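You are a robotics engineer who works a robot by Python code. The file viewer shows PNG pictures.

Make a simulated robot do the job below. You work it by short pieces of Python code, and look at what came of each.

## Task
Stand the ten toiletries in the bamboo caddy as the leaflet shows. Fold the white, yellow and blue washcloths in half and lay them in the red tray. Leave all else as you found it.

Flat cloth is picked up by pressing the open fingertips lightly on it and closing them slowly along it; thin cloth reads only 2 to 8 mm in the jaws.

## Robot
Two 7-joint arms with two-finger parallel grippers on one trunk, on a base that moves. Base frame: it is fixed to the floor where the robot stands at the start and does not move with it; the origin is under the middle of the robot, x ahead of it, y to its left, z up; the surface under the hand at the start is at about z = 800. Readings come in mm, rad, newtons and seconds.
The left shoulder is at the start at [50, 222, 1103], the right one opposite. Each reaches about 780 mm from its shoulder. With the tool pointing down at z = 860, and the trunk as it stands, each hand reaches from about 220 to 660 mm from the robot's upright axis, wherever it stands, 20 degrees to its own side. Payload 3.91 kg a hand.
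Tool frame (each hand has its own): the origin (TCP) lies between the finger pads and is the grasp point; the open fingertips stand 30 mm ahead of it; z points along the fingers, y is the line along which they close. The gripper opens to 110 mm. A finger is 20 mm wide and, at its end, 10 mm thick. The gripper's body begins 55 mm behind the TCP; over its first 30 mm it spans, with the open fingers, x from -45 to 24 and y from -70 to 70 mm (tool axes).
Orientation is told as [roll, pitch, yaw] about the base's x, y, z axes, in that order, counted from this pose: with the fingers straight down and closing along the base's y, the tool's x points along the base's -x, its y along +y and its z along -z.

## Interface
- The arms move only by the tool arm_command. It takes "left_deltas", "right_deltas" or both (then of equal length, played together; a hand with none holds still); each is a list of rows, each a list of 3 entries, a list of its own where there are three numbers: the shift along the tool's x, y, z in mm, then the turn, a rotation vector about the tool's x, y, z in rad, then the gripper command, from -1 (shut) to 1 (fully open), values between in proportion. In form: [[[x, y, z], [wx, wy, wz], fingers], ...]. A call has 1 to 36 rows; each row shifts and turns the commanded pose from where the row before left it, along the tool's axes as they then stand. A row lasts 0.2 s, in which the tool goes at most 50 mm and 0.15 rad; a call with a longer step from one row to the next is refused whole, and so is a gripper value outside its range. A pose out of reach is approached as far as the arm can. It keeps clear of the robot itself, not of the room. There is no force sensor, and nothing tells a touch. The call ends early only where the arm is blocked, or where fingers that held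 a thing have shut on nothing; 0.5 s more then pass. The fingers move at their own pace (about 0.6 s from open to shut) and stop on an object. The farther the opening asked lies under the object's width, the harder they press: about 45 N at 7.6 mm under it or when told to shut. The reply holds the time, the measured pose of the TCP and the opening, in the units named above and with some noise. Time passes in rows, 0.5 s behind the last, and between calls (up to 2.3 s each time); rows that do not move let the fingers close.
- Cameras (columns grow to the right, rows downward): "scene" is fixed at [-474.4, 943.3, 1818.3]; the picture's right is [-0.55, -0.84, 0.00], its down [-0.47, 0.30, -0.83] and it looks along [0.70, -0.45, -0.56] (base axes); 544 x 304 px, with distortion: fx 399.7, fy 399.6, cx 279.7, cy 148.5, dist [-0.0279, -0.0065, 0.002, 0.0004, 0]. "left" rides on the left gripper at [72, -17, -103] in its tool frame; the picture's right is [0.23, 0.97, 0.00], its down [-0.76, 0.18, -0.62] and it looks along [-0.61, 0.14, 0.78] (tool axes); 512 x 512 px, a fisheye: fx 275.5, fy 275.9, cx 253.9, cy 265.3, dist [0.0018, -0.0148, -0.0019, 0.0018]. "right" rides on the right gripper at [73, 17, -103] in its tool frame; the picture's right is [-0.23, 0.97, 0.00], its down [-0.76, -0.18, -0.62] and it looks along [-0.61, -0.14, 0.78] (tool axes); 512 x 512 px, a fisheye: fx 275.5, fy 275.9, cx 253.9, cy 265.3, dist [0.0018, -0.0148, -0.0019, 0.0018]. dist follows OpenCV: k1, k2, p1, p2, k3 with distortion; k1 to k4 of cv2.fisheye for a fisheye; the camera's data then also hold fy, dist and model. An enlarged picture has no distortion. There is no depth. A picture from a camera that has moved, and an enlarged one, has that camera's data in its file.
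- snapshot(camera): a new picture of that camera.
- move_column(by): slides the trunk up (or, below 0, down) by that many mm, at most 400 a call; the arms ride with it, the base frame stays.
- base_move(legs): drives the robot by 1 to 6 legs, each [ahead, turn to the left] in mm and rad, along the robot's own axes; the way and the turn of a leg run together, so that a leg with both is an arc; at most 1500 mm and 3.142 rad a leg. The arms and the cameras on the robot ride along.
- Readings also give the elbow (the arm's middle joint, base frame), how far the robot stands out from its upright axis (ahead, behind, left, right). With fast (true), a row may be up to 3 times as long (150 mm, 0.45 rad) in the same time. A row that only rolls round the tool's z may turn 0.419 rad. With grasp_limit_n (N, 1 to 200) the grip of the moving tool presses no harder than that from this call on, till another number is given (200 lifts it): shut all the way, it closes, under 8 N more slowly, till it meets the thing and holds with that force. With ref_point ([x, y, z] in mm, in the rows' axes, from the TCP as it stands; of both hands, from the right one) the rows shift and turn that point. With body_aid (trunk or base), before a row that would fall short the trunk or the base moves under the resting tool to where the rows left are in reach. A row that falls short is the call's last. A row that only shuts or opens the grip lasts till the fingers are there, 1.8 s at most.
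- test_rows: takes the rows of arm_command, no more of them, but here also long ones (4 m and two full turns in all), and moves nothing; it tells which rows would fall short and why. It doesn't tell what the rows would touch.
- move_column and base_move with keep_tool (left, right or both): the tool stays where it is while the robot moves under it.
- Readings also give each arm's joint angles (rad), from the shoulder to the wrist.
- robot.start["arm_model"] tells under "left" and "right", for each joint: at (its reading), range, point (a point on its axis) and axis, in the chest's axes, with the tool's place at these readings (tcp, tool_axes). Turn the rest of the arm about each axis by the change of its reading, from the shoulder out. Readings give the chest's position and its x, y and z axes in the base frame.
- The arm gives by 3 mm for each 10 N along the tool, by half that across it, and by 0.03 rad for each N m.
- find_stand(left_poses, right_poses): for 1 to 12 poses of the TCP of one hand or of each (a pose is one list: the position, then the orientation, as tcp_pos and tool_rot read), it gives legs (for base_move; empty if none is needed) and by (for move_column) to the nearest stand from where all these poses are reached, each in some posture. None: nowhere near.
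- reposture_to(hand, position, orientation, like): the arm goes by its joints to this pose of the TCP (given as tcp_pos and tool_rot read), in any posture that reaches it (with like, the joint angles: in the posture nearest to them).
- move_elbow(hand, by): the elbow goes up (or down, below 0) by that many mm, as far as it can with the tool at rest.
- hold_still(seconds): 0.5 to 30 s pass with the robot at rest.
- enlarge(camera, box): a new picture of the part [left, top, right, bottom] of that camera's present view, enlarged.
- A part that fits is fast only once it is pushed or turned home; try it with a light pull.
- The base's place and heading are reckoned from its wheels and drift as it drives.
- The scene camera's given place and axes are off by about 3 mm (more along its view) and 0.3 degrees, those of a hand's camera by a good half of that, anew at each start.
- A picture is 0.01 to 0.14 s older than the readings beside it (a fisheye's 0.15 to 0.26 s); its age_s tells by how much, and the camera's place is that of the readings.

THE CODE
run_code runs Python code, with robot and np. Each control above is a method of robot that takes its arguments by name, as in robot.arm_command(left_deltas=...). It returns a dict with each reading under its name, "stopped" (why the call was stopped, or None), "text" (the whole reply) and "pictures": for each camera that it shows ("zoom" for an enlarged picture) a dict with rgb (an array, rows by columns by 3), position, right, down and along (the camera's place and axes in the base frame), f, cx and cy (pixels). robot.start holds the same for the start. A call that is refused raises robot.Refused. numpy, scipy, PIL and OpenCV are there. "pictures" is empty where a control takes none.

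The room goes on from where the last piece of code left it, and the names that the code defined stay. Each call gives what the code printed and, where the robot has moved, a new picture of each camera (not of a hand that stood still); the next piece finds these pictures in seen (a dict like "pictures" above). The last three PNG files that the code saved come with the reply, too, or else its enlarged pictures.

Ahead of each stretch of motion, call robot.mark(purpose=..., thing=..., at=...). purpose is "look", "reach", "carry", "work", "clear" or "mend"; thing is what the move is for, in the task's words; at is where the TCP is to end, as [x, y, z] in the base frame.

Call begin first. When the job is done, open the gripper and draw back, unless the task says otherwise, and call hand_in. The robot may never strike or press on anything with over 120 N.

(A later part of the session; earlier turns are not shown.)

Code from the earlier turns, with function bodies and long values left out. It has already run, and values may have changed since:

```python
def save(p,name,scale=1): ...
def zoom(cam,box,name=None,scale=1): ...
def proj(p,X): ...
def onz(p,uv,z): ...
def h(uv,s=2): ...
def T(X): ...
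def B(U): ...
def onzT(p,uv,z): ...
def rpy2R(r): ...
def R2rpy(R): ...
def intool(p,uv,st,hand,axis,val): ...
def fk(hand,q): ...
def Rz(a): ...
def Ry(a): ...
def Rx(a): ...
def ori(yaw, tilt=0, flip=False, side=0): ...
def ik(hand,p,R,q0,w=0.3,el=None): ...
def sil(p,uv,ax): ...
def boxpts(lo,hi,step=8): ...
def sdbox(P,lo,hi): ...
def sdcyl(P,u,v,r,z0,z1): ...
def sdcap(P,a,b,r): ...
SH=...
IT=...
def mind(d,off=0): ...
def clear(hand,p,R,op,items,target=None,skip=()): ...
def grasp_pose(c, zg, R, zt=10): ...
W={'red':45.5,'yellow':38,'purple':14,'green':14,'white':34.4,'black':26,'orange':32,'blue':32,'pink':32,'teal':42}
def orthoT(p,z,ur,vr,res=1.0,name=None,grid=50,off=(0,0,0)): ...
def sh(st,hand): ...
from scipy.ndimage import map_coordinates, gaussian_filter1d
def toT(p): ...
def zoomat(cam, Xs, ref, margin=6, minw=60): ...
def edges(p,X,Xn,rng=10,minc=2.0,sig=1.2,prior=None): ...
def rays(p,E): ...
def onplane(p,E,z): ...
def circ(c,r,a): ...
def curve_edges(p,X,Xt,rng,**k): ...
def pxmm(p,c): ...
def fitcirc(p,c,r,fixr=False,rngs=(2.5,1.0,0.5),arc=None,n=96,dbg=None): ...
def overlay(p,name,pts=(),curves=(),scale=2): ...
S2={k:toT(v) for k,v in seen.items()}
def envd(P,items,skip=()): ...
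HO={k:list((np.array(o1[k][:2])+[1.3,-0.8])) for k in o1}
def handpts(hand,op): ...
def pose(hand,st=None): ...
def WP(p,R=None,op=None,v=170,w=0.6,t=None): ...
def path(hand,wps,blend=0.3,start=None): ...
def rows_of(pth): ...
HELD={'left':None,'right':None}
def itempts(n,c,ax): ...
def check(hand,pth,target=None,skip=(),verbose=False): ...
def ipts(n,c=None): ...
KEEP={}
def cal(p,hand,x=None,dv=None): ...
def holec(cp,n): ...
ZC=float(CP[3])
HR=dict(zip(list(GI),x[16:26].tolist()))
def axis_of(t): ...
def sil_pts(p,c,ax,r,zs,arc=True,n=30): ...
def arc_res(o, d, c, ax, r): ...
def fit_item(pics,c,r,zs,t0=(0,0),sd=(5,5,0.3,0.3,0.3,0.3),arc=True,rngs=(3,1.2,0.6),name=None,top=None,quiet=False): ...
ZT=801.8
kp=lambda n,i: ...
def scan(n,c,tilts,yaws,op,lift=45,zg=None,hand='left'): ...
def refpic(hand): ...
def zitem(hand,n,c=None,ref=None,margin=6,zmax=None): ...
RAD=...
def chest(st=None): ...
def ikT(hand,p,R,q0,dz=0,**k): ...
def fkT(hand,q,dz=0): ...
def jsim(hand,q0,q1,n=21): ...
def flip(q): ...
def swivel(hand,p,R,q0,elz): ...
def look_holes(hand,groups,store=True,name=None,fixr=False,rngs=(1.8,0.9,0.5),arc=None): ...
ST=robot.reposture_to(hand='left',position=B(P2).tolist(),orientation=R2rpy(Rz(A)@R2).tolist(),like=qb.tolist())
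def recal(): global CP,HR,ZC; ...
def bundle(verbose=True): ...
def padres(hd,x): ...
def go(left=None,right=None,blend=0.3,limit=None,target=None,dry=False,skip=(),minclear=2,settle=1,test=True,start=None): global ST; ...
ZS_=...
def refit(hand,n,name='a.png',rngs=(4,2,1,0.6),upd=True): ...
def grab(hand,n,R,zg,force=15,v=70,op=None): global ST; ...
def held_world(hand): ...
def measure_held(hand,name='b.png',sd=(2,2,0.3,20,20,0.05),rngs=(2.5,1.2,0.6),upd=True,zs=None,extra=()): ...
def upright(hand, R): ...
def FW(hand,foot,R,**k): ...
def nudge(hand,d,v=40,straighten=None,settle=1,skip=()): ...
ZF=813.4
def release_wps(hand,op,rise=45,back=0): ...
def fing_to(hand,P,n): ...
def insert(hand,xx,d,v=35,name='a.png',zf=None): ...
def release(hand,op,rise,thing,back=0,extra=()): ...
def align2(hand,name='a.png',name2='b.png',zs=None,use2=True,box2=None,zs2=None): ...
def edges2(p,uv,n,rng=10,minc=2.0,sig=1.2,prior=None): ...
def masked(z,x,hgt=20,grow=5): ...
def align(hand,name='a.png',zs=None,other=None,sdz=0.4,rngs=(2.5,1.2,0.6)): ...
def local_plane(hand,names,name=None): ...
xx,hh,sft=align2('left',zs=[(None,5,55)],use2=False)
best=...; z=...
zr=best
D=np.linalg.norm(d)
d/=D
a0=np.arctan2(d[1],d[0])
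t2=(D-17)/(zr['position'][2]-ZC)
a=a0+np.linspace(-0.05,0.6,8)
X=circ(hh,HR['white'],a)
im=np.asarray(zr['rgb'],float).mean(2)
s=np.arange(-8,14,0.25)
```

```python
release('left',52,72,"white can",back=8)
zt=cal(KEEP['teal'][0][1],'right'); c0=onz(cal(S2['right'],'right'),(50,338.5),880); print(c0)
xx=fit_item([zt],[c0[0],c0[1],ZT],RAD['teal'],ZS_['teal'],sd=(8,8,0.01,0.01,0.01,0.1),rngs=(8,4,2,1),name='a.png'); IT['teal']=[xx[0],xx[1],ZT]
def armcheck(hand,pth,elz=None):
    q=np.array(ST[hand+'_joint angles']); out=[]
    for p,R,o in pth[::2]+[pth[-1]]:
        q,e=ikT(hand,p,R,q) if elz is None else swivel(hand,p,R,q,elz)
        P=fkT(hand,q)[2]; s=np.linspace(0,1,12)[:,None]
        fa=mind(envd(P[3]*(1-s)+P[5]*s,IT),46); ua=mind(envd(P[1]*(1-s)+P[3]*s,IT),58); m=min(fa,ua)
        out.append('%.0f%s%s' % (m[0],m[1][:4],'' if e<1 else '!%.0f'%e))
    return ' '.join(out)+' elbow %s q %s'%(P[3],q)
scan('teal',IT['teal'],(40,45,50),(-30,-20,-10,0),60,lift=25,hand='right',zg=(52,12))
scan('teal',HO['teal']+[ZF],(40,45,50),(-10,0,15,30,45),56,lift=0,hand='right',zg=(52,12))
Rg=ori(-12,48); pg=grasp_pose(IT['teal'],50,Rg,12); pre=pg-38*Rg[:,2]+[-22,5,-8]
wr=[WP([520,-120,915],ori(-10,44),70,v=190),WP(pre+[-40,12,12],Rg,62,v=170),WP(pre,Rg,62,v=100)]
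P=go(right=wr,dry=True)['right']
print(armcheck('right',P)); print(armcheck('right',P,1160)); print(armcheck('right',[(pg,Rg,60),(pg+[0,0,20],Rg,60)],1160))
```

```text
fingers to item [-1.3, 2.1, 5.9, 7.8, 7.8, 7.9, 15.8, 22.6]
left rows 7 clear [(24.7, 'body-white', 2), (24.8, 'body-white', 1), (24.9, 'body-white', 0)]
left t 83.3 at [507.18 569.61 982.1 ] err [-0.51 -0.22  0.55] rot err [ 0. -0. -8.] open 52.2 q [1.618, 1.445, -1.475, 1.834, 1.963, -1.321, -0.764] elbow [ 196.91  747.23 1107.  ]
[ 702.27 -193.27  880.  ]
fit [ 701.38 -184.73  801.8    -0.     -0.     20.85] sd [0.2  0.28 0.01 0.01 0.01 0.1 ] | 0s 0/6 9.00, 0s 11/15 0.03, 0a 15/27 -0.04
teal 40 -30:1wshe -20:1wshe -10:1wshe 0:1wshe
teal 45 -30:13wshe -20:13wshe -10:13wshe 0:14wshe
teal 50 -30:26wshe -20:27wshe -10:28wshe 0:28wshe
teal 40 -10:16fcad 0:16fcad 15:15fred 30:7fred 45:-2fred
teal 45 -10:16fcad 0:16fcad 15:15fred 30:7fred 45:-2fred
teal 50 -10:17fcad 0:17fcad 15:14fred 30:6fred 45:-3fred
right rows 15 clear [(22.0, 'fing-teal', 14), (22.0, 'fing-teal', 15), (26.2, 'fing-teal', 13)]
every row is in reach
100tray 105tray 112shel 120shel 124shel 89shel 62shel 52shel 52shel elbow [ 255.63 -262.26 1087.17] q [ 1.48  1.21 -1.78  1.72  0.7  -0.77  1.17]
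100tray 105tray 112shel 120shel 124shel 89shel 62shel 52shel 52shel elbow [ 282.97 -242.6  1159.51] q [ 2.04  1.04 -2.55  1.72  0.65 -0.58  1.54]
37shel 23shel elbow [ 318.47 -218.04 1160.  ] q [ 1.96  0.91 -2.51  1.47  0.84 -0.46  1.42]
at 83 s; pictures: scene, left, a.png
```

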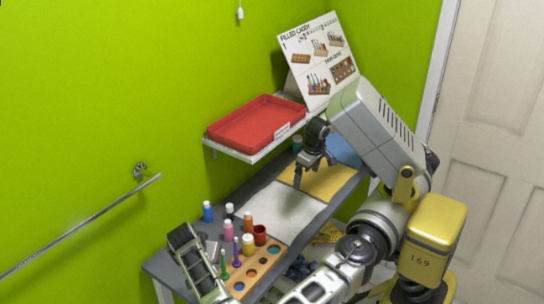

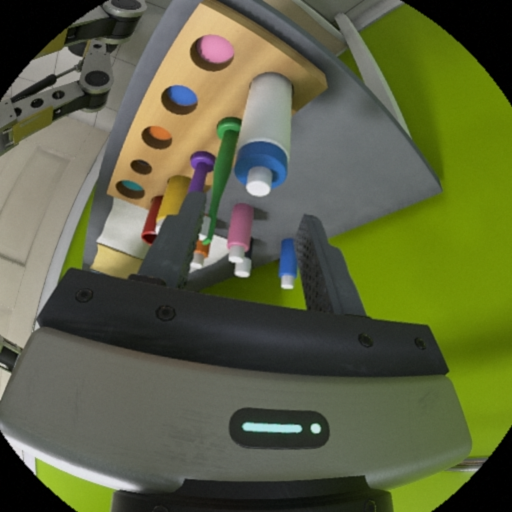

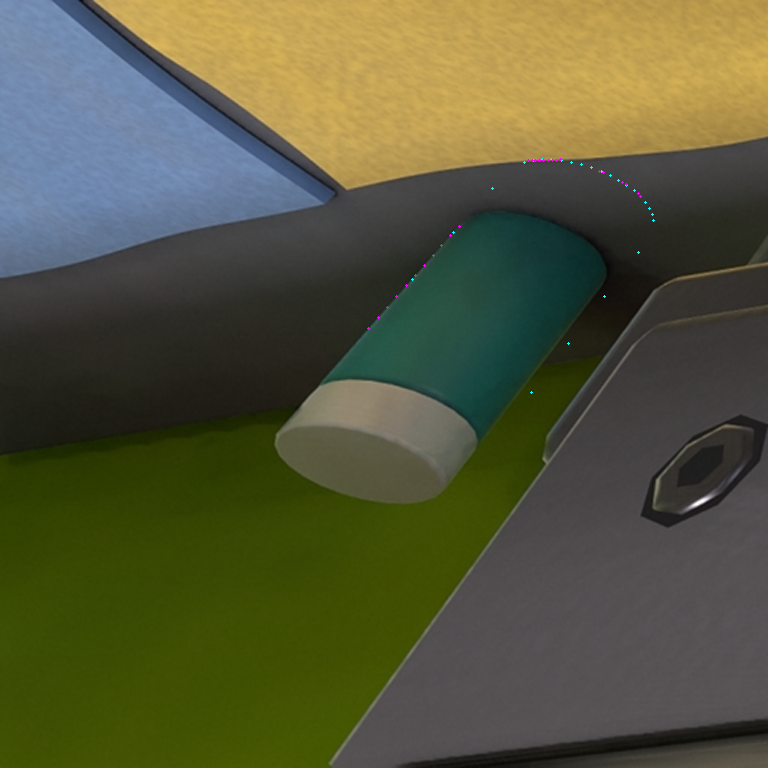

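```python
c0=onz(zt,h((540,250),1.5),ZT); print(c0)
xx=fit_item([zt],[c0[0],c0[1],ZT],RAD['teal'],ZS_['teal'],sd=(8,8,0.01,0.01,0.01,0.1),rngs=(4,2,1),name='b.png'); IT['teal']=[xx[0],xx[1],ZT]
Rg=ori(-12,50); pg=grasp_pose(IT['teal'],50,Rg,12); pre=pg-38*Rg[:,2]+[-22,5,-8]
wr=[WP([520,-120,915],ori(-10,44),70,v=200),WP(pre+[-40,12,12],Rg,62,v=180),WP(pre,Rg,62,v=100)]
P=path('right',wr); print(armcheck('right',P)); print(armcheck('right',[(pg,Rg,60),(pg+[0,0,20],Rg,60)],1160))
robot.mark(purpose="reach",thing="teal stick",at=B(pg).tolist())
_=go(right=wr,settle=2)
xx=refit('right','teal')
```

```text
[ 718.4  -215.12  801.8 ]
fit [ 718.58 -217.12  801.8    -0.     -0.     20.93] sd [0.13 0.2  0.01 0.01 0.01 0.07] | 0s 15/15 0.09, 0s 15/15 0.06, 0a 40/40 0.05
100tray 106tray 113shel 122shel 118shel 81shel 59shel 51shel 51shel elbow [ 256.36 -261.88 1086.22] q [ 1.47  1.21 -1.79  1.6   0.72 -0.65  1.11]
36shel 21shel elbow [ 324.59 -214.14 1155.27] q [ 1.92  0.88 -2.55  1.33  0.88 -0.34  1.38]
right rows 16 clear [(22.5, 'fing-teal', 14), (22.5, 'fing-teal', 15), (22.5, 'fing-teal', 16)]
right t 86.6 at [ 660.98 -203.95  876.9 ] err [1.87 0.2  0.96] rot err [-1.53 -1.04  4.3 ] open 62.1 q [1.482, 1.204, -1.796, 1.595, 0.728, -0.649, 1.101] elbow [ 257.61 -261.04 1087.  ]
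fit [ 716.02 -220.82  801.8     0.     -0.     20.74] sd [0.19 0.1  0.01 0.01 0.01 0.07] | 0s 15/15 -0.11, 0s 15/15 -0.11, 0a 40/40 0.01
teal moved [-2.55 -3.7 ]
at 87 s; pictures: scene, right, b.png, a.png
```

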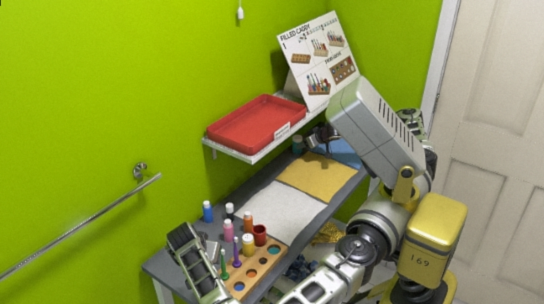

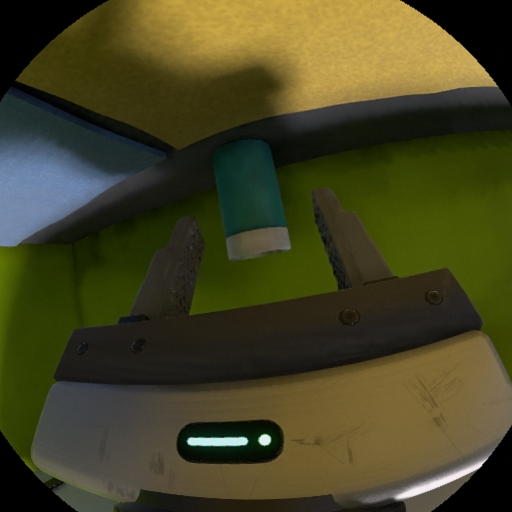

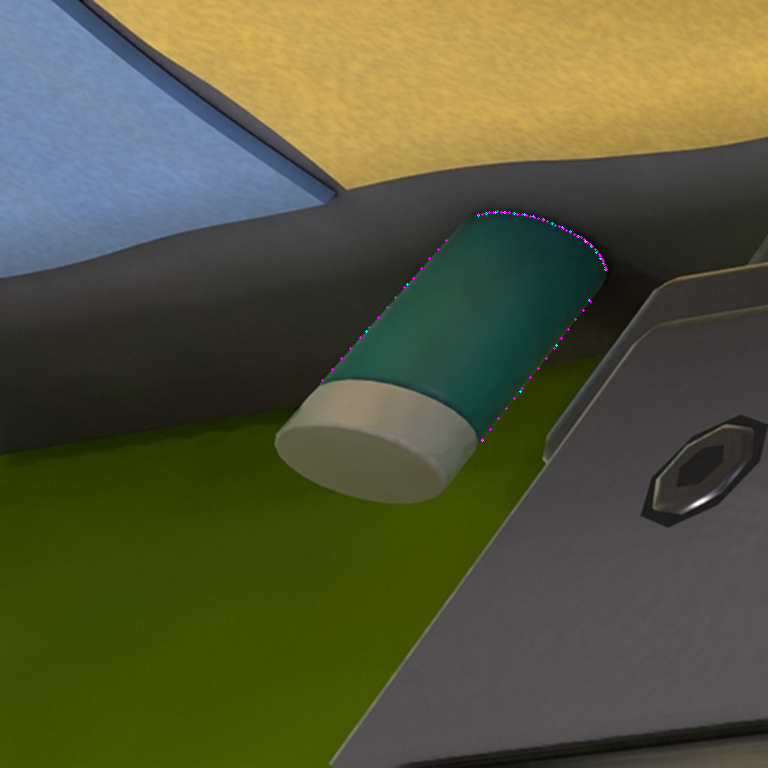

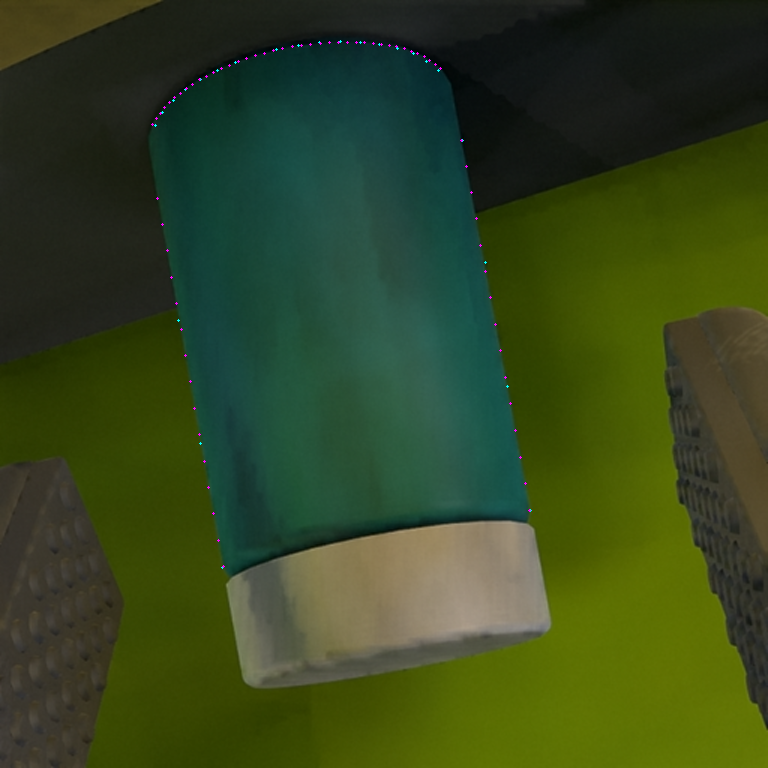

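```python
IT['teal']=[718.3,-221.3,ZT]; SH['teal']=[(21,0,76)]
grab('right','teal',Rg,(48,12),force=18,v=75)
W['teal']=ST['right_opening']
n,c,a=held_world('right'); Rp=ori(12,50); hv=np.array(HO['teal']+[ZC+6])
wps=[FW('right',c+[-14,3,22],Rg,v=90),FW('right',[600,-110,845],ori(0,50),v=190),FW('right',[470,230,860],Rp,v=220),FW('right',hv+[0,-6,16],Rp,v=160),FW('right',hv+[0,0,9],Rp,v=70),FW('right',hv,Rp,v=45)]
P=path('right',wps); print(armcheck('right',P))
robot.mark(purpose="carry",thing="teal stick",at=B(wps[-1]['p']-[0,0,19]).tolist())
_=go(right=wps,settle=2)
xx,hh,sft=align2('right',zs=[(None,5,28)])
```

```text
clear [(28.6, 'fing-wall', 6), (30.3, 'fing-table', 5), (34.0, 'fing-table', 4)] target 7.9182595649959175
None t 89.5 err [ 0.12 -0.23 -0.71] rot err [-1.33 -0.06  3.3 ] open 41.0 foot in tool [36.34  0.24 42.26] q [1.44, 1.038, -1.799, 1.293, 0.862, -0.527, 0.972]
52shel 40shel 48shel 82shel 111shel 139shel 148shel 102shel 89shel 93shel 97shel 97shel elbow [ 421.35   35.96 1022.22] q [ 1.31 -0.03 -1.73  2.02  0.42 -1.77  1.77]
right rows 22 clear [(13.7, 'fing-red', 19), (13.7, 'fing-red', 20), (13.7, 'fing-red', 21)]
right t 94.0 at [446.41 329.86 888.9 ] err [1.87 1.18 0.51] rot err [ 3.13 -2.41 -6.51] open 40.8 q [1.328, -0.033, -1.742, 2.011, 0.435, -1.763, 1.791] elbow [ 423.17   37.89 1028.  ]
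fit [453.66 331.98 833.83  -1.84  -5.06  20.85] sd [0.49 0.16 0.28 7.66 6.74 0.06] | 0s 15/15 -0.04, 0s 8/15 0.06, 0a 40/40 0.02
foot [453.66 331.98 833.83] (kin [455.36 332.02 833.93] ) tilt [-1.84 -5.06] hole [453.58 330.28 827.39] (model [453.34 330.73 827.39] ) med 0.08 n 96 => shift [-0.08 -1.7 ]
view dir [-1.   -0.08] along 0.21091075162584194 lateral 1.6859095482685968 tan 1.5024661700728446 | with d=0.9: [-1.43 -1.8 ]
fit [454.89 334.28 833.83   1.01  -0.64  20.83] sd [0.14 0.27 0.05 6.5  7.71 0.05] | 0s 15/15 -0.06, 0s 15/15 -0.04, 0a 38/40 0.02
other cam [-2.57 -5.03] n 96 joint shift,delta [-2.71 -1.93  1.78] res [ 0.03 -0.03  0.06  0.41  0.98]
at 94 s; pictures: scene, right, a.png, b.png
```

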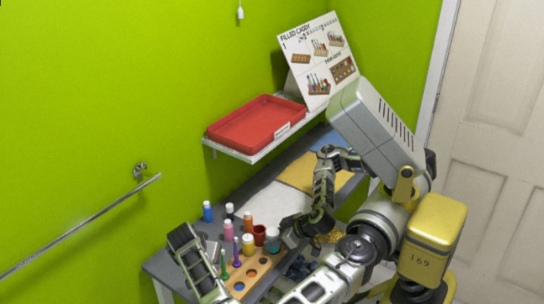

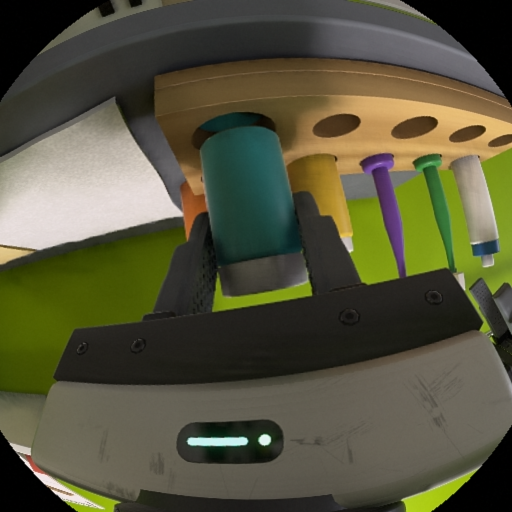

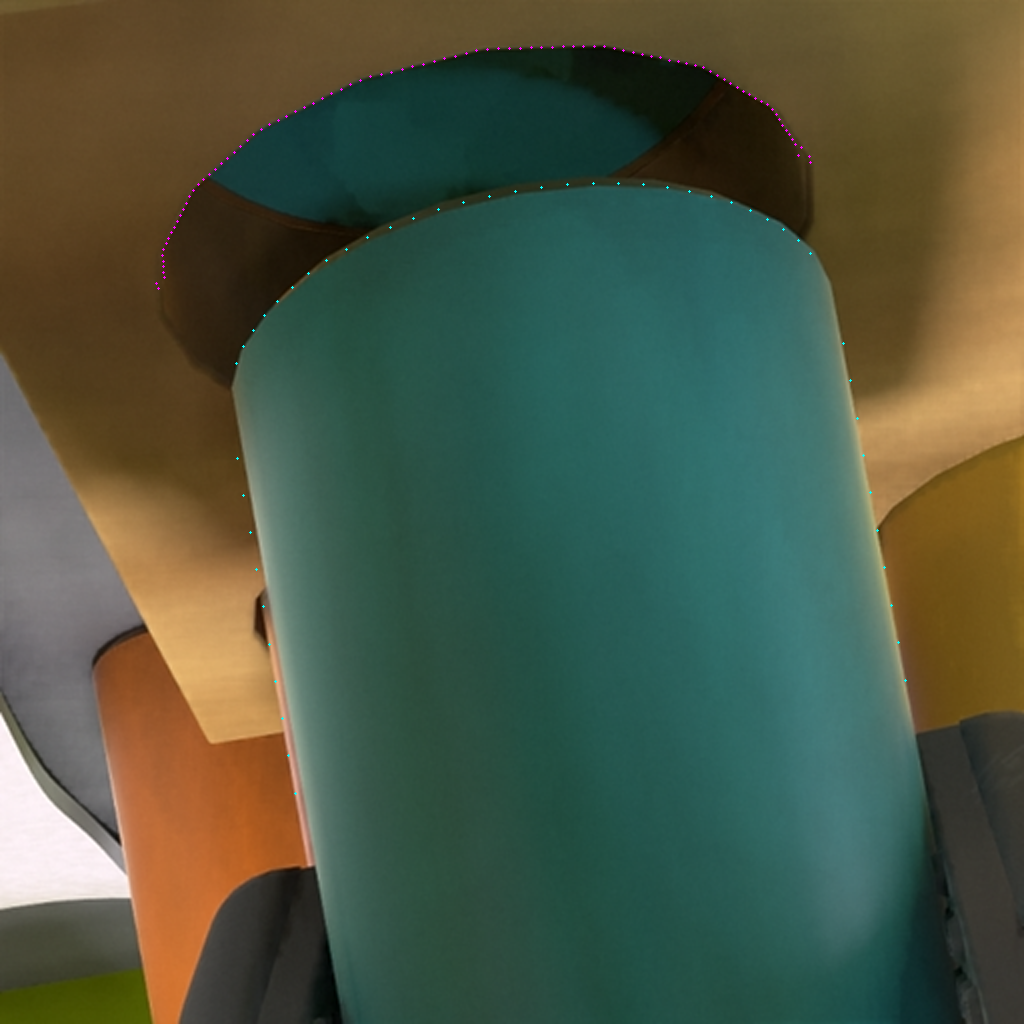

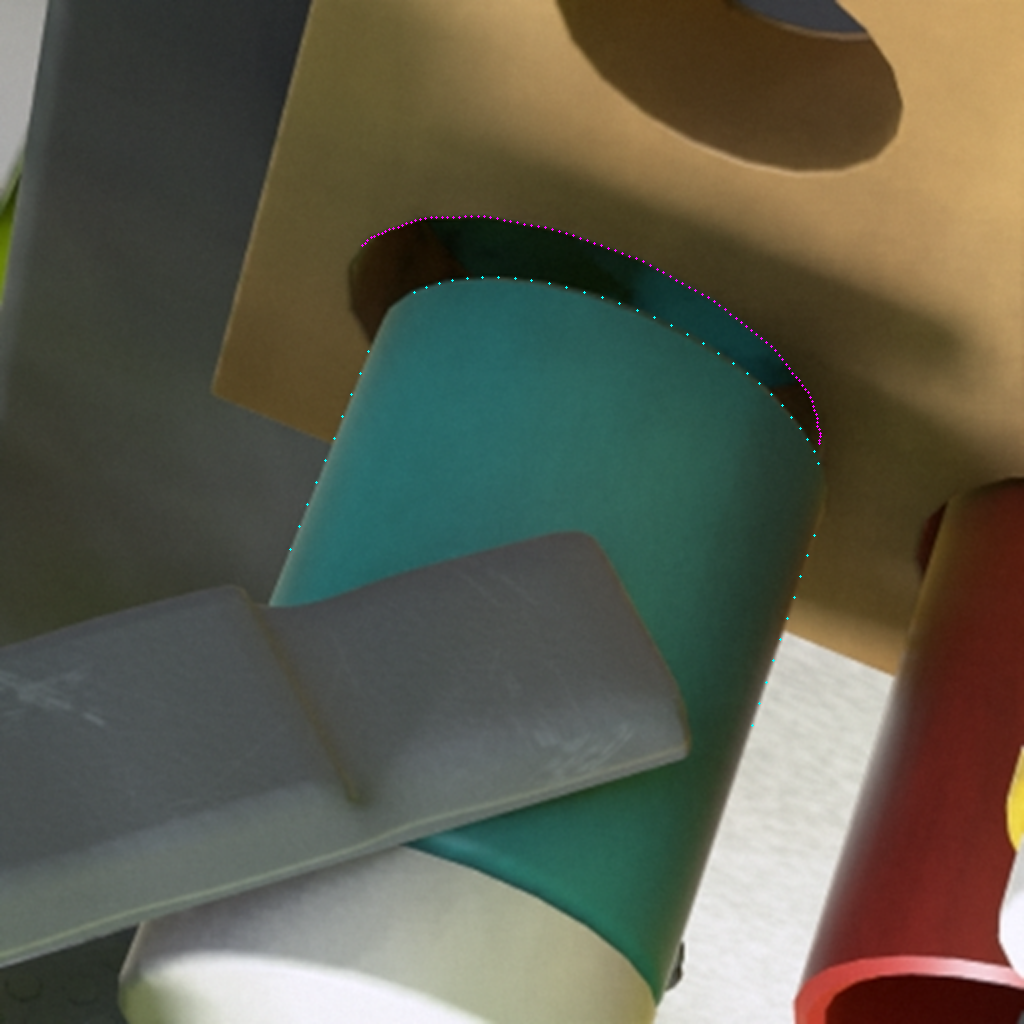

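```python
_=nudge('right',[-2.7,-1.95,-2.4],v=15,settle=2)
xx,hh,sft=align2('right',zs=[(None,5,16)])
```

```text
right rows 5 clear [(11.7, 'fing-red', 0), (12.4, 'fing-red', 1), (14.2, 'fing-red', 2)]
right t 95.1 at [443.7  327.93 886.5 ] err [-0.01  0.02  0.  ] rot err [-0.4   1.96  2.  ] open 40.8 q [1.323, -0.03, -1.749, 2.019, 0.428, -1.768, 1.798] elbow [ 422.8    36.96 1026.  ]
fit [451.47 330.22 830.99   0.23  -3.48  20.82] sd [0.49 0.13 0.29 7.7  7.32 0.06] | 0s 11/15 -0.09, 0s 15/15 -0.11, 0a 39/40 0.15
foot [451.47 330.22 830.99] (kin [452.54 330.08 831.51] ) tilt [ 0.23 -3.48] hole [453.76 330.43 827.39] (model [453.34 330.73 827.39] ) med 0.08 n 96 => shift [2.29 0.21]
view dir [-1.   -0.09] along -2.298825640358128 lateral -0.0013853976785993616 tan 1.5999468738034137 | with d=0.9: [0.86 0.08]
fit [452.45 332.05 830.99   1.98   0.31  20.8 ] sd [0.13 0.27 0.05 7.15 7.71 0.05] | 0s 15/15 -0.22, 0s 15/15 -0.07, 0a 39/40 0.03
other cam [-0.11 -2.79] n 96 joint shift,delta [-0.23 -0.04  1.6 ] res [ 0.02 -0.02  0.04  0.33  0.8 ]
at 95 s; pictures: scene, a.png, b.png
```

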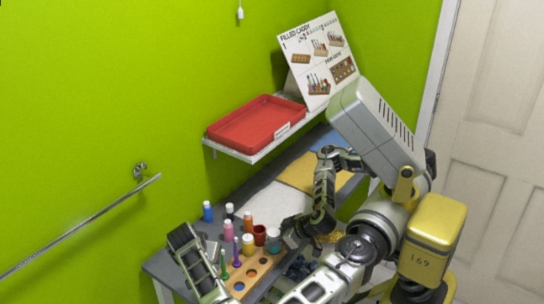

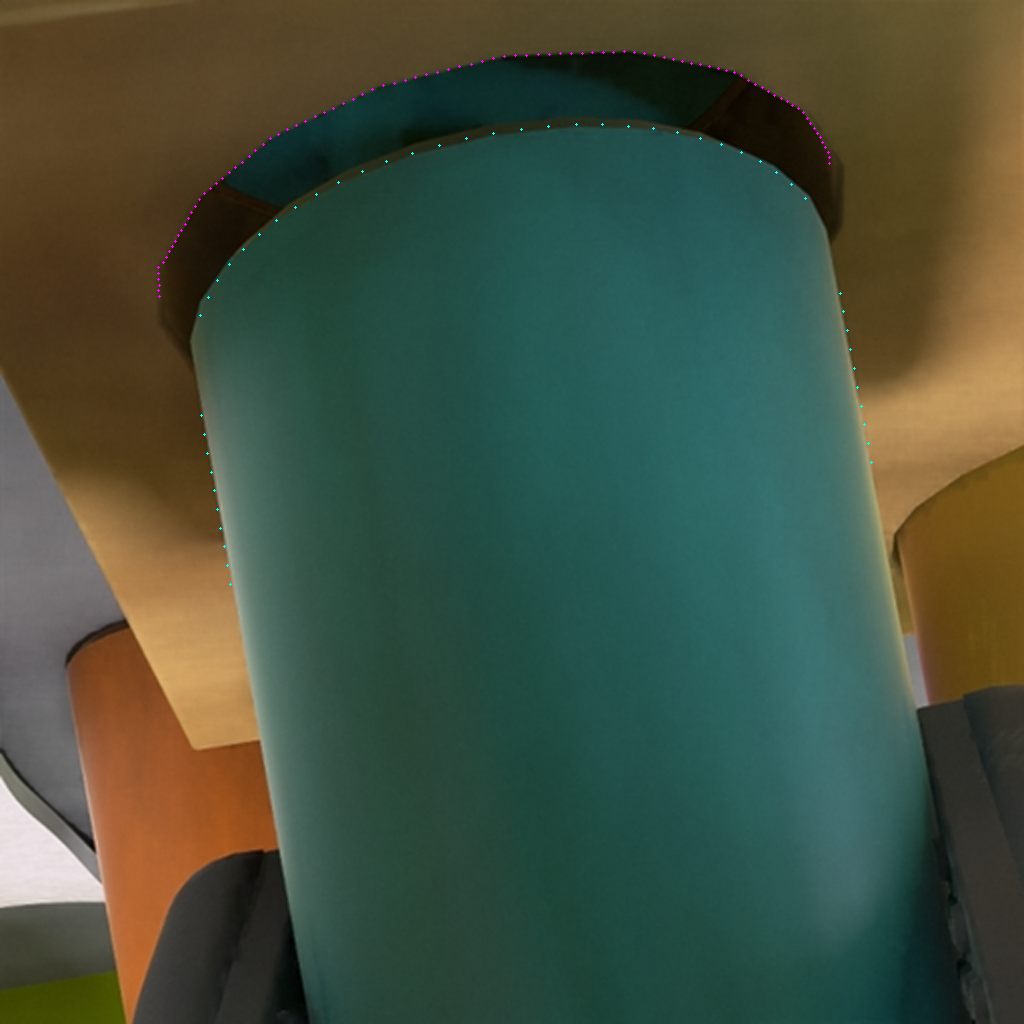

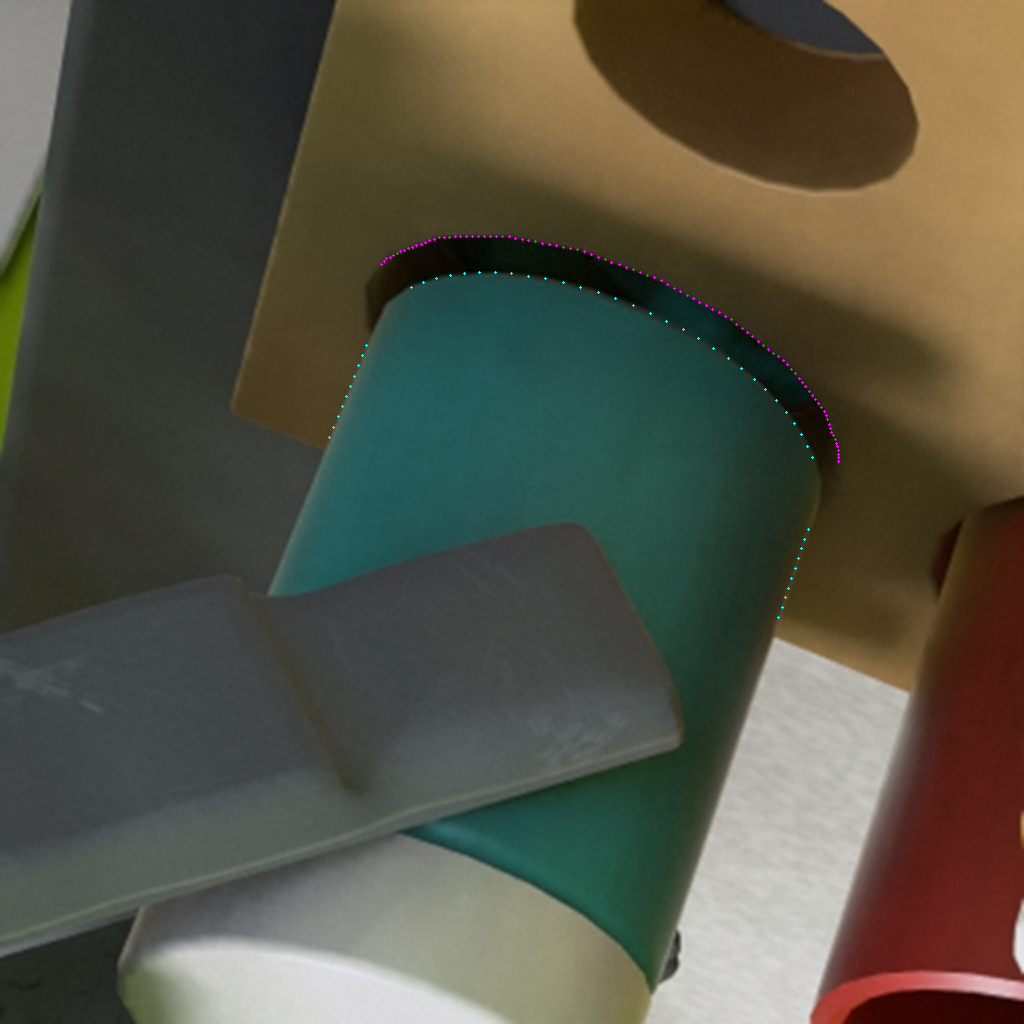

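```python
insert('right',xx,(-0.25,-0.05),zf=813.9,v=32)
```

```text
right rows 5 clear [(13.3, 'fing-caddy', 4), (13.3, 'fing-caddy', 5), (14.9, 'fing-red', 0)]
right t 96.3 at [443.09 327.74 869.6 ] err [-0.36 -0.14  0.19] rot err [ 0.4  -1.96 -0.  ] open 40.8 q [1.293, -0.028, -1.787, 2.002, 0.387, -1.747, 1.812] elbow [ 419.27   36.22 1017.  ]
at 96 s; pictures: scene, right, a.png
```

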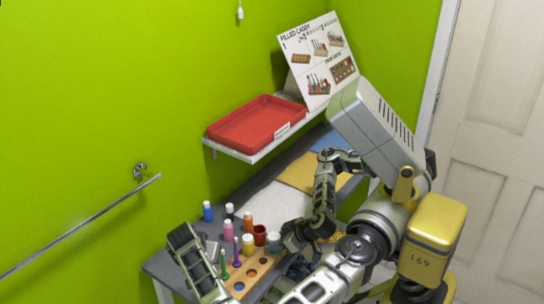

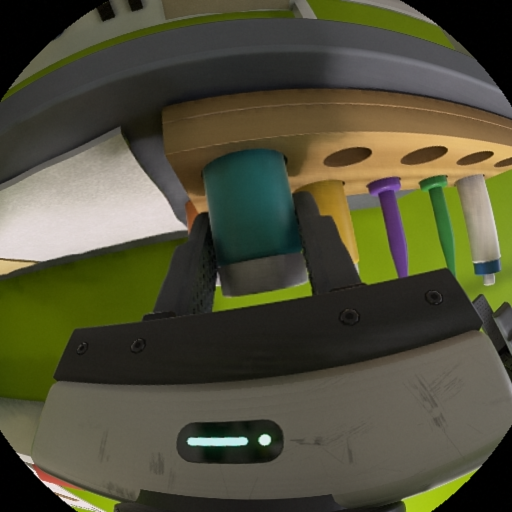

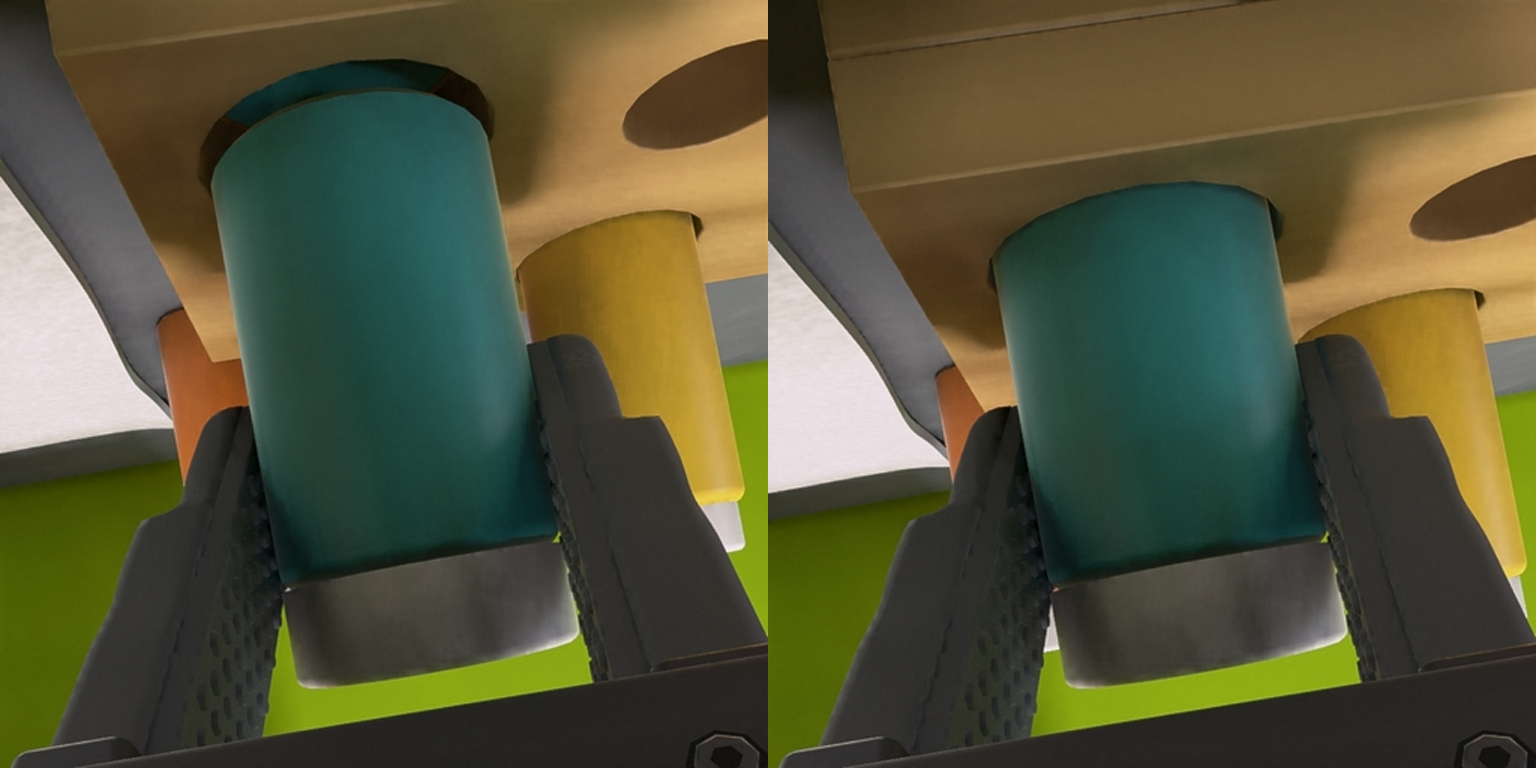

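```python
p,R=pose('right')
release('right',56,30,"teal stick",back=35,extra=[WP([405,205,935],ori(42,42),56,v=170,w=0.6)])
scan('black',IT['black'],(22,26,30),(-85,-75,-65,-55,-45),42,lift=105,zg=(50,13))
scan('black',HO['black']+[ZF],(22,26,30),(-75,-65,-55,-45,-35,-25,-15),35,lift=0,zg=(50,13))
scan('black',HO['black']+[ZF],(22,26,30),(-75,-65,-55,-45,-35,-25,-15),35,lift=0,zg=(54,17))
```

```text
fingers to item [-1.3, 2.0, 5.3, 6.2, 6.2, 10.6, 14.3, 27.1, 44.3, 66.9, 79.3]
right rows 10 clear [(13.3, 'fing-caddy', 0), (13.4, 'fing-caddy', 1), (13.5, 'fing-caddy', 2)]
Traceback (most recent call last):
  File "code77", line 3, in <module>
    release('right',56,30,"teal stick",back=35,extra=[WP([405,205,935],ori(42,42),56,v=170,w=0.6)])
    ~~~~~~~^^^^^^^^^^^^^^^^^^^^^^^^^^^^^^^^^^^^^^^^^^^^^^^^^^^^^^^^^^^^^^^^^^^^^^^^^^^^^^^^^^^^^^^^
  File "code54", line 8, in release
    go(**{hand:w},target=n,settle=0,blend=0.2,start={hand:(p0,R0_)}); CMD.pop(hand,None)
    ~~^^^^^^^^^^^^^^^^^^^^^^^^^^^^^^^^^^^^^^^^^^^^^^^^^^^^^^^^^^^^^^
  File "code45", line 16, in go
    if 'every row is in reach' not in tx: raise RuntimeError(tx)
                                          ^^^^^^^^^^^^^^^^^^^^^^
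RuntimeError: right hand would fall short: row 9, 10 (row 9: joint 4 at its end (1 is at the shoulder); short by 8.0 mm and 0.035 rad; the last pose is in reach with the trunk moved by 50.0 mm; with body_aid the robot looks for a place from which the rows are in reach)
at 96 s; pictures: scene
```

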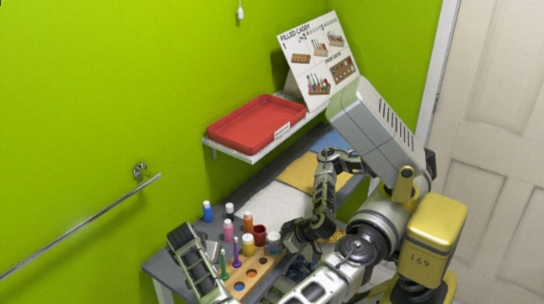

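```python
HELD['right']=('teal',np.zeros(3),np.zeros(3))
release('right',56,30,"teal stick",back=35,extra=[WP([420,200,940],ori(38,27),56,v=170,w=0.6)])
scan('black',IT['black'],(22,26,30),(-85,-75,-65,-55,-45),42,lift=105,zg=(54,17))
scan('black',HO['black']+[ZF],(22,26,30),(-75,-65,-55,-45,-35,-25,-15),35,lift=0,zg=(50,13))
scan('black',HO['black']+[ZF],(22,26,30),(-75,-65,-55,-45,-35,-25,-15),35,lift=0,zg=(56,19))
```

```text
fingers to item [-1.3, 1.9, 5.3, 6.2, 6.2, 9.3, 10.2, 17.9, 29.5, 46.7, 67.9, 78.8]
right rows 11 clear [(13.3, 'fing-caddy', 0), (13.3, 'fing-caddy', 1), (13.4, 'fing-caddy', 2)]
right t 99.4 at [420.64 199.96 940.5 ] err [ 0.64 -0.04  0.5 ] rot err [0.64 2.07 0.07] open 56.8 q [1.433, 0.574, -1.412, 2.372, 1.129, -1.499, 1.103] elbow [ 392.5  -136.13 1070.  ]
black 22 -85:2bshe -75:-2bshe -65:-8bshe -55:-8bshe -45:-8bshe
black 26 -85:9bshe -75:4bshe -65:-1bshe -55:-6bshe -45:-7bshe
black 30 -85:17bshe -75:11bshe -65:5bshe -55:0bshe -45:-6bshe
black 22 -75:6fyel -65:8fyel -55:8fyel -45:7ftea -35:5ftea -25:6ftea -15:4ftea
black 26 -75:7fyel -65:7fyel -55:7fyel -45:7ftea -35:5ftea -25:5ftea -15:5ftea
black 30 -75:7fyel -65:7fyel -55:6fyel -45:6ftea -35:4ftea -25:5ftea -15:5ftea
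black 22 -75:7bpur -65:8fyel -55:9fyel -45:9ftea -35:7ftea -25:6ftea -15:5ftea
black 26 -75:7bpur -65:8fyel -55:9fyel -45:9ftea -35:7ftea -25:6ftea -15:6ftea
black 30 -75:7bpur -65:8fyel -55:8fyel -45:9ftea -35:6ftea -25:6ftea -15:6ftea
at 99 s; pictures: scene, right
```

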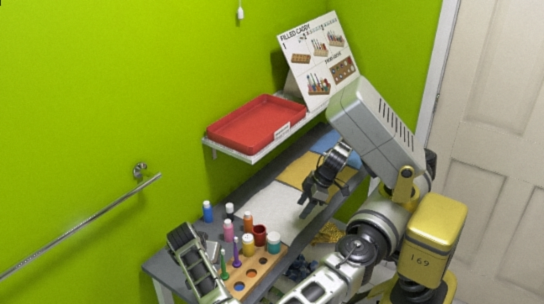

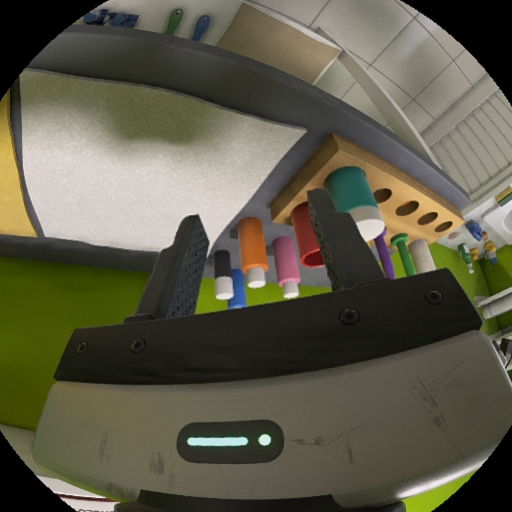

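```python
SH['black']=[(13,0,71)]; IT['blue']=[736.8,336,ZT]
scan('black',IT['black'],(22,26,30),(-85,-75,-65,-55,-45),42,lift=35,zg=(55,18))
Rg=ori(-62,26); pg=grasp_pose(IT['black'],55,Rg,18); pre=pg-42*Rg[:,2]+[-3,6,0]
w=[WP([575,520,995],ori(-63,28),44,v=200),WP([640,400,965],Rg,42,v=220),WP(pre,Rg,42,v=120)]
P=path('left',w); print(fing_to('left',P,'black')); print(armcheck('left',P)); print(armcheck('left',[(pg,Rg,42),(pg+[0,0,35],Rg,42)],1150))
robot.mark(purpose="reach",thing="black stick",at=B(pg).tolist())
_=go(left=w,settle=2,minclear=8)
xx=refit('left','black')
```

```text
black 22 -85:23fblu -75:23fblu -65:25fblu -55:19wshe -45:11wshe
black 26 -85:22fblu -75:23fblu -65:25fblu -55:24bora -45:20wshe
black 30 -85:21fblu -75:22fblu -65:25fblu -55:21bora -45:20bora
[301.5, 292.3, 269.0, 239.4, 203.6, 164.8, 127.4, 97.7, 75.6, 55.1, 36.0, 22.0, 17.5]
185whit 163rail 114rail 75rail 71rail 82shel 60shel 60shel elbow [ 406.56  584.34 1094.31] q [ 1.54  0.52 -1.6   1.32  1.69 -1.09 -0.31]
47shel 38shel elbow [ 417.36  547.93 1150.  ] q [ 1.77  0.39 -2.01  1.23  2.06 -0.87 -0.4 ]
left rows 14 clear [(11.4, 'fing-green', 2), (17.5, 'fing-black', 12), (17.5, 'fing-black', 13)]
left t 102.3 at [660.4  317.59 910.7 ] err [ 0.95  0.37 -0.03] rot err [-8.48  0.56  0.29] open 44.2 q [1.562, 0.524, -1.628, 1.316, 1.724, -1.07, -0.323] elbow [ 406.71  584.93 1098.  ]
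fit [674.71 289.14 801.8   -0.    -0.    12.74] sd [0.1  0.13 0.01 0.01 0.01 0.07] | 0s 11/15 -0.14, 0s 13/15 -0.07, 0a 40/40 -0.02
black moved [-0.09  1.14]
at 102 s; pictures: scene, left, a.png
```

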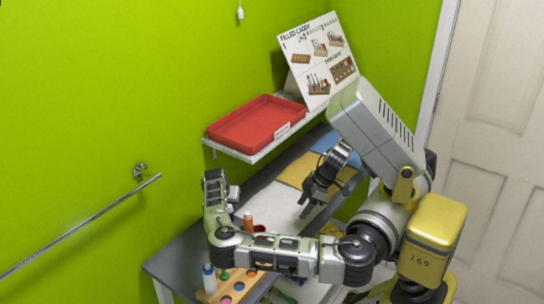

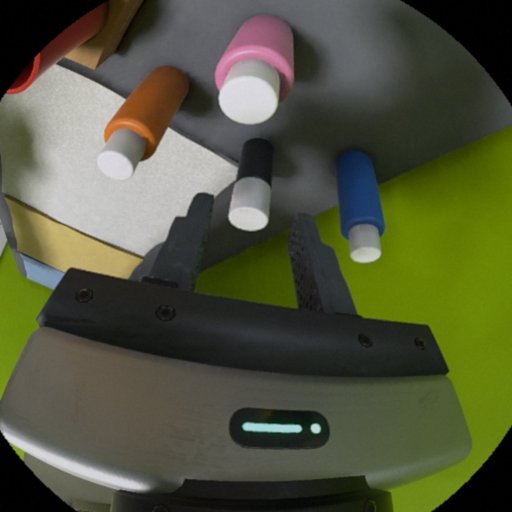

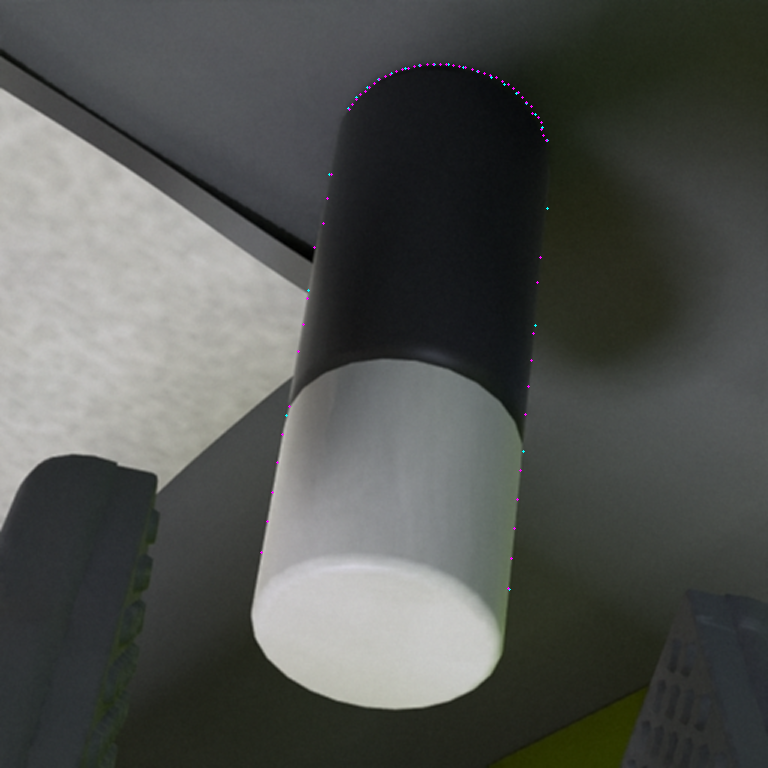

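```python
IT['black']=[IT['black'][0]+0.5,IT['black'][1]-1.0,ZT]
grab('left','black',Rg,(51,16),force=16,v=70)
W['black']=ST['left_opening']
n,c,a=held_world('left'); Rp=ori(-52,26); hv=np.array(HO['black']+[ZC+5.5])+[-0.5,0,0]
wps=[FW('left',c+[-1,6,28],Rg,v=100),FW('left',[668,338,885],Rg,v=150),FW('left',[620,350,918],Rg,v=170),FW('left',[500,358,918],Rp,v=200),FW('left',hv+[-2,-3,72],Rp,v=150),FW('left',hv+[0,0,45],Rp,v=120),FW('left',hv+[0,0,10],Rp,v=120),FW('left',hv,Rp,v=45)]
P=path('left',wps); print(check('left',P,verbose=True)); print(armcheck('left',P))
robot.mark(purpose="carry",thing="black stick",at=B(wps[-1]['p']-[0,0,19]).tolist())
_=go(left=wps,settle=2,minclear=7)
xx,hh,sft=align2('left',zs=[(None,5,28)])
```

```text
clear [(21.5, 'body-orange', 6), (24.6, 'body-orange', 5), (25.1, 'fing-blue', 4)] target 7.52474705952859
None t 105.7 err [-0.15  0.75  0.72] rot err [ 2.84 -1.54  0.81] open 25.1 foot in tool [21.9  -0.4  62.84] q [1.497, 0.421, -1.669, 1.201, 1.7, -0.997, -0.344]
[(22.2, 'body-orange', 0), (28.5, 'body-orange', 1), (34.7, 'fing-blue', 2), (34.1, 'fing-blue', 3), (34.0, 'item-pink', 4), (22.5, 'item-pink', 5), (21.6, 'item-pink', 6), (29.8, 'item-pink', 7), (32.6, 'item-yellow', 8), (19.4, 'item-yellow', 9), (16.0, 'item-yellow', 10), (19.0, 'item-yellow', 11), (22.2, 'item-teal', 12), (18.2, 'fing-yellow', 13), (12.5, 'fing-yellow', 14), (12.5, 'fing-yellow', 15), (12.5, 'fing-yellow', 16)]
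[(12.5, 'fing-yellow', 14), (12.5, 'fing-yellow', 15), (12.5, 'fing-yellow', 16)]
49shel 47shel 76shel 100rail 118shel 162shel 162purp 126purp 114purp 114purp elbow [ 275.12  719.57 1103.89] q [ 1.61  1.17 -1.75  2.36  1.33 -1.03  0.34]
left rows 18 clear [(12.5, 'fing-yellow', 14), (12.5, 'fing-yellow', 15), (12.5, 'fing-yellow', 16)]
left t 109.4 at [448.45 394.08 898.9 ] err [-0.03 -0.89 -0.09] rot err [ 4.26  1.03 -0.86] open 25.0 q [1.637, 1.157, -1.778, 2.356, 1.328, -1.023, 0.353] elbow [ 276.97  718.52 1107.  ]
fit [452.8  388.04 832.64   0.82  -6.4   12.82] sd [0.26 0.26 0.38 7.08 7.1  0.05] | 0s 15/15 -0.11, 0s 13/15 -0.05, 0a 40/40 0.01
foot [452.8  388.04 832.64] (kin [452.97 388.11 832.77] ) tilt [ 0.82 -6.4 ] hole [452.78 388.19 827.39] (model [453.57 388.73 827.39] ) med 0.06 n 96 => shift [-0.03  0.15]
view dir [-0.72  0.69] along 0.12625322490764546 lateral -0.09157378678620065 tan 0.7939073862298439 | with d=0.9: [-0.54  0.65]
fit [452.8  384.62 832.63  -3.12   1.42  12.84] sd [0.17 0.23 0.05 7.33 7.85 0.06] | 0s 15/15 -0.19, 0s 1/3 0.09, 0a 27/28 -0.00
other cam [0.13 4.58] n 66 joint shift,delta [-1.35  1.43  2.18] res [-0.    0.11  0.16  0.17  1.38]
at 109 s; pictures: scene, left, a.png, b.png
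```

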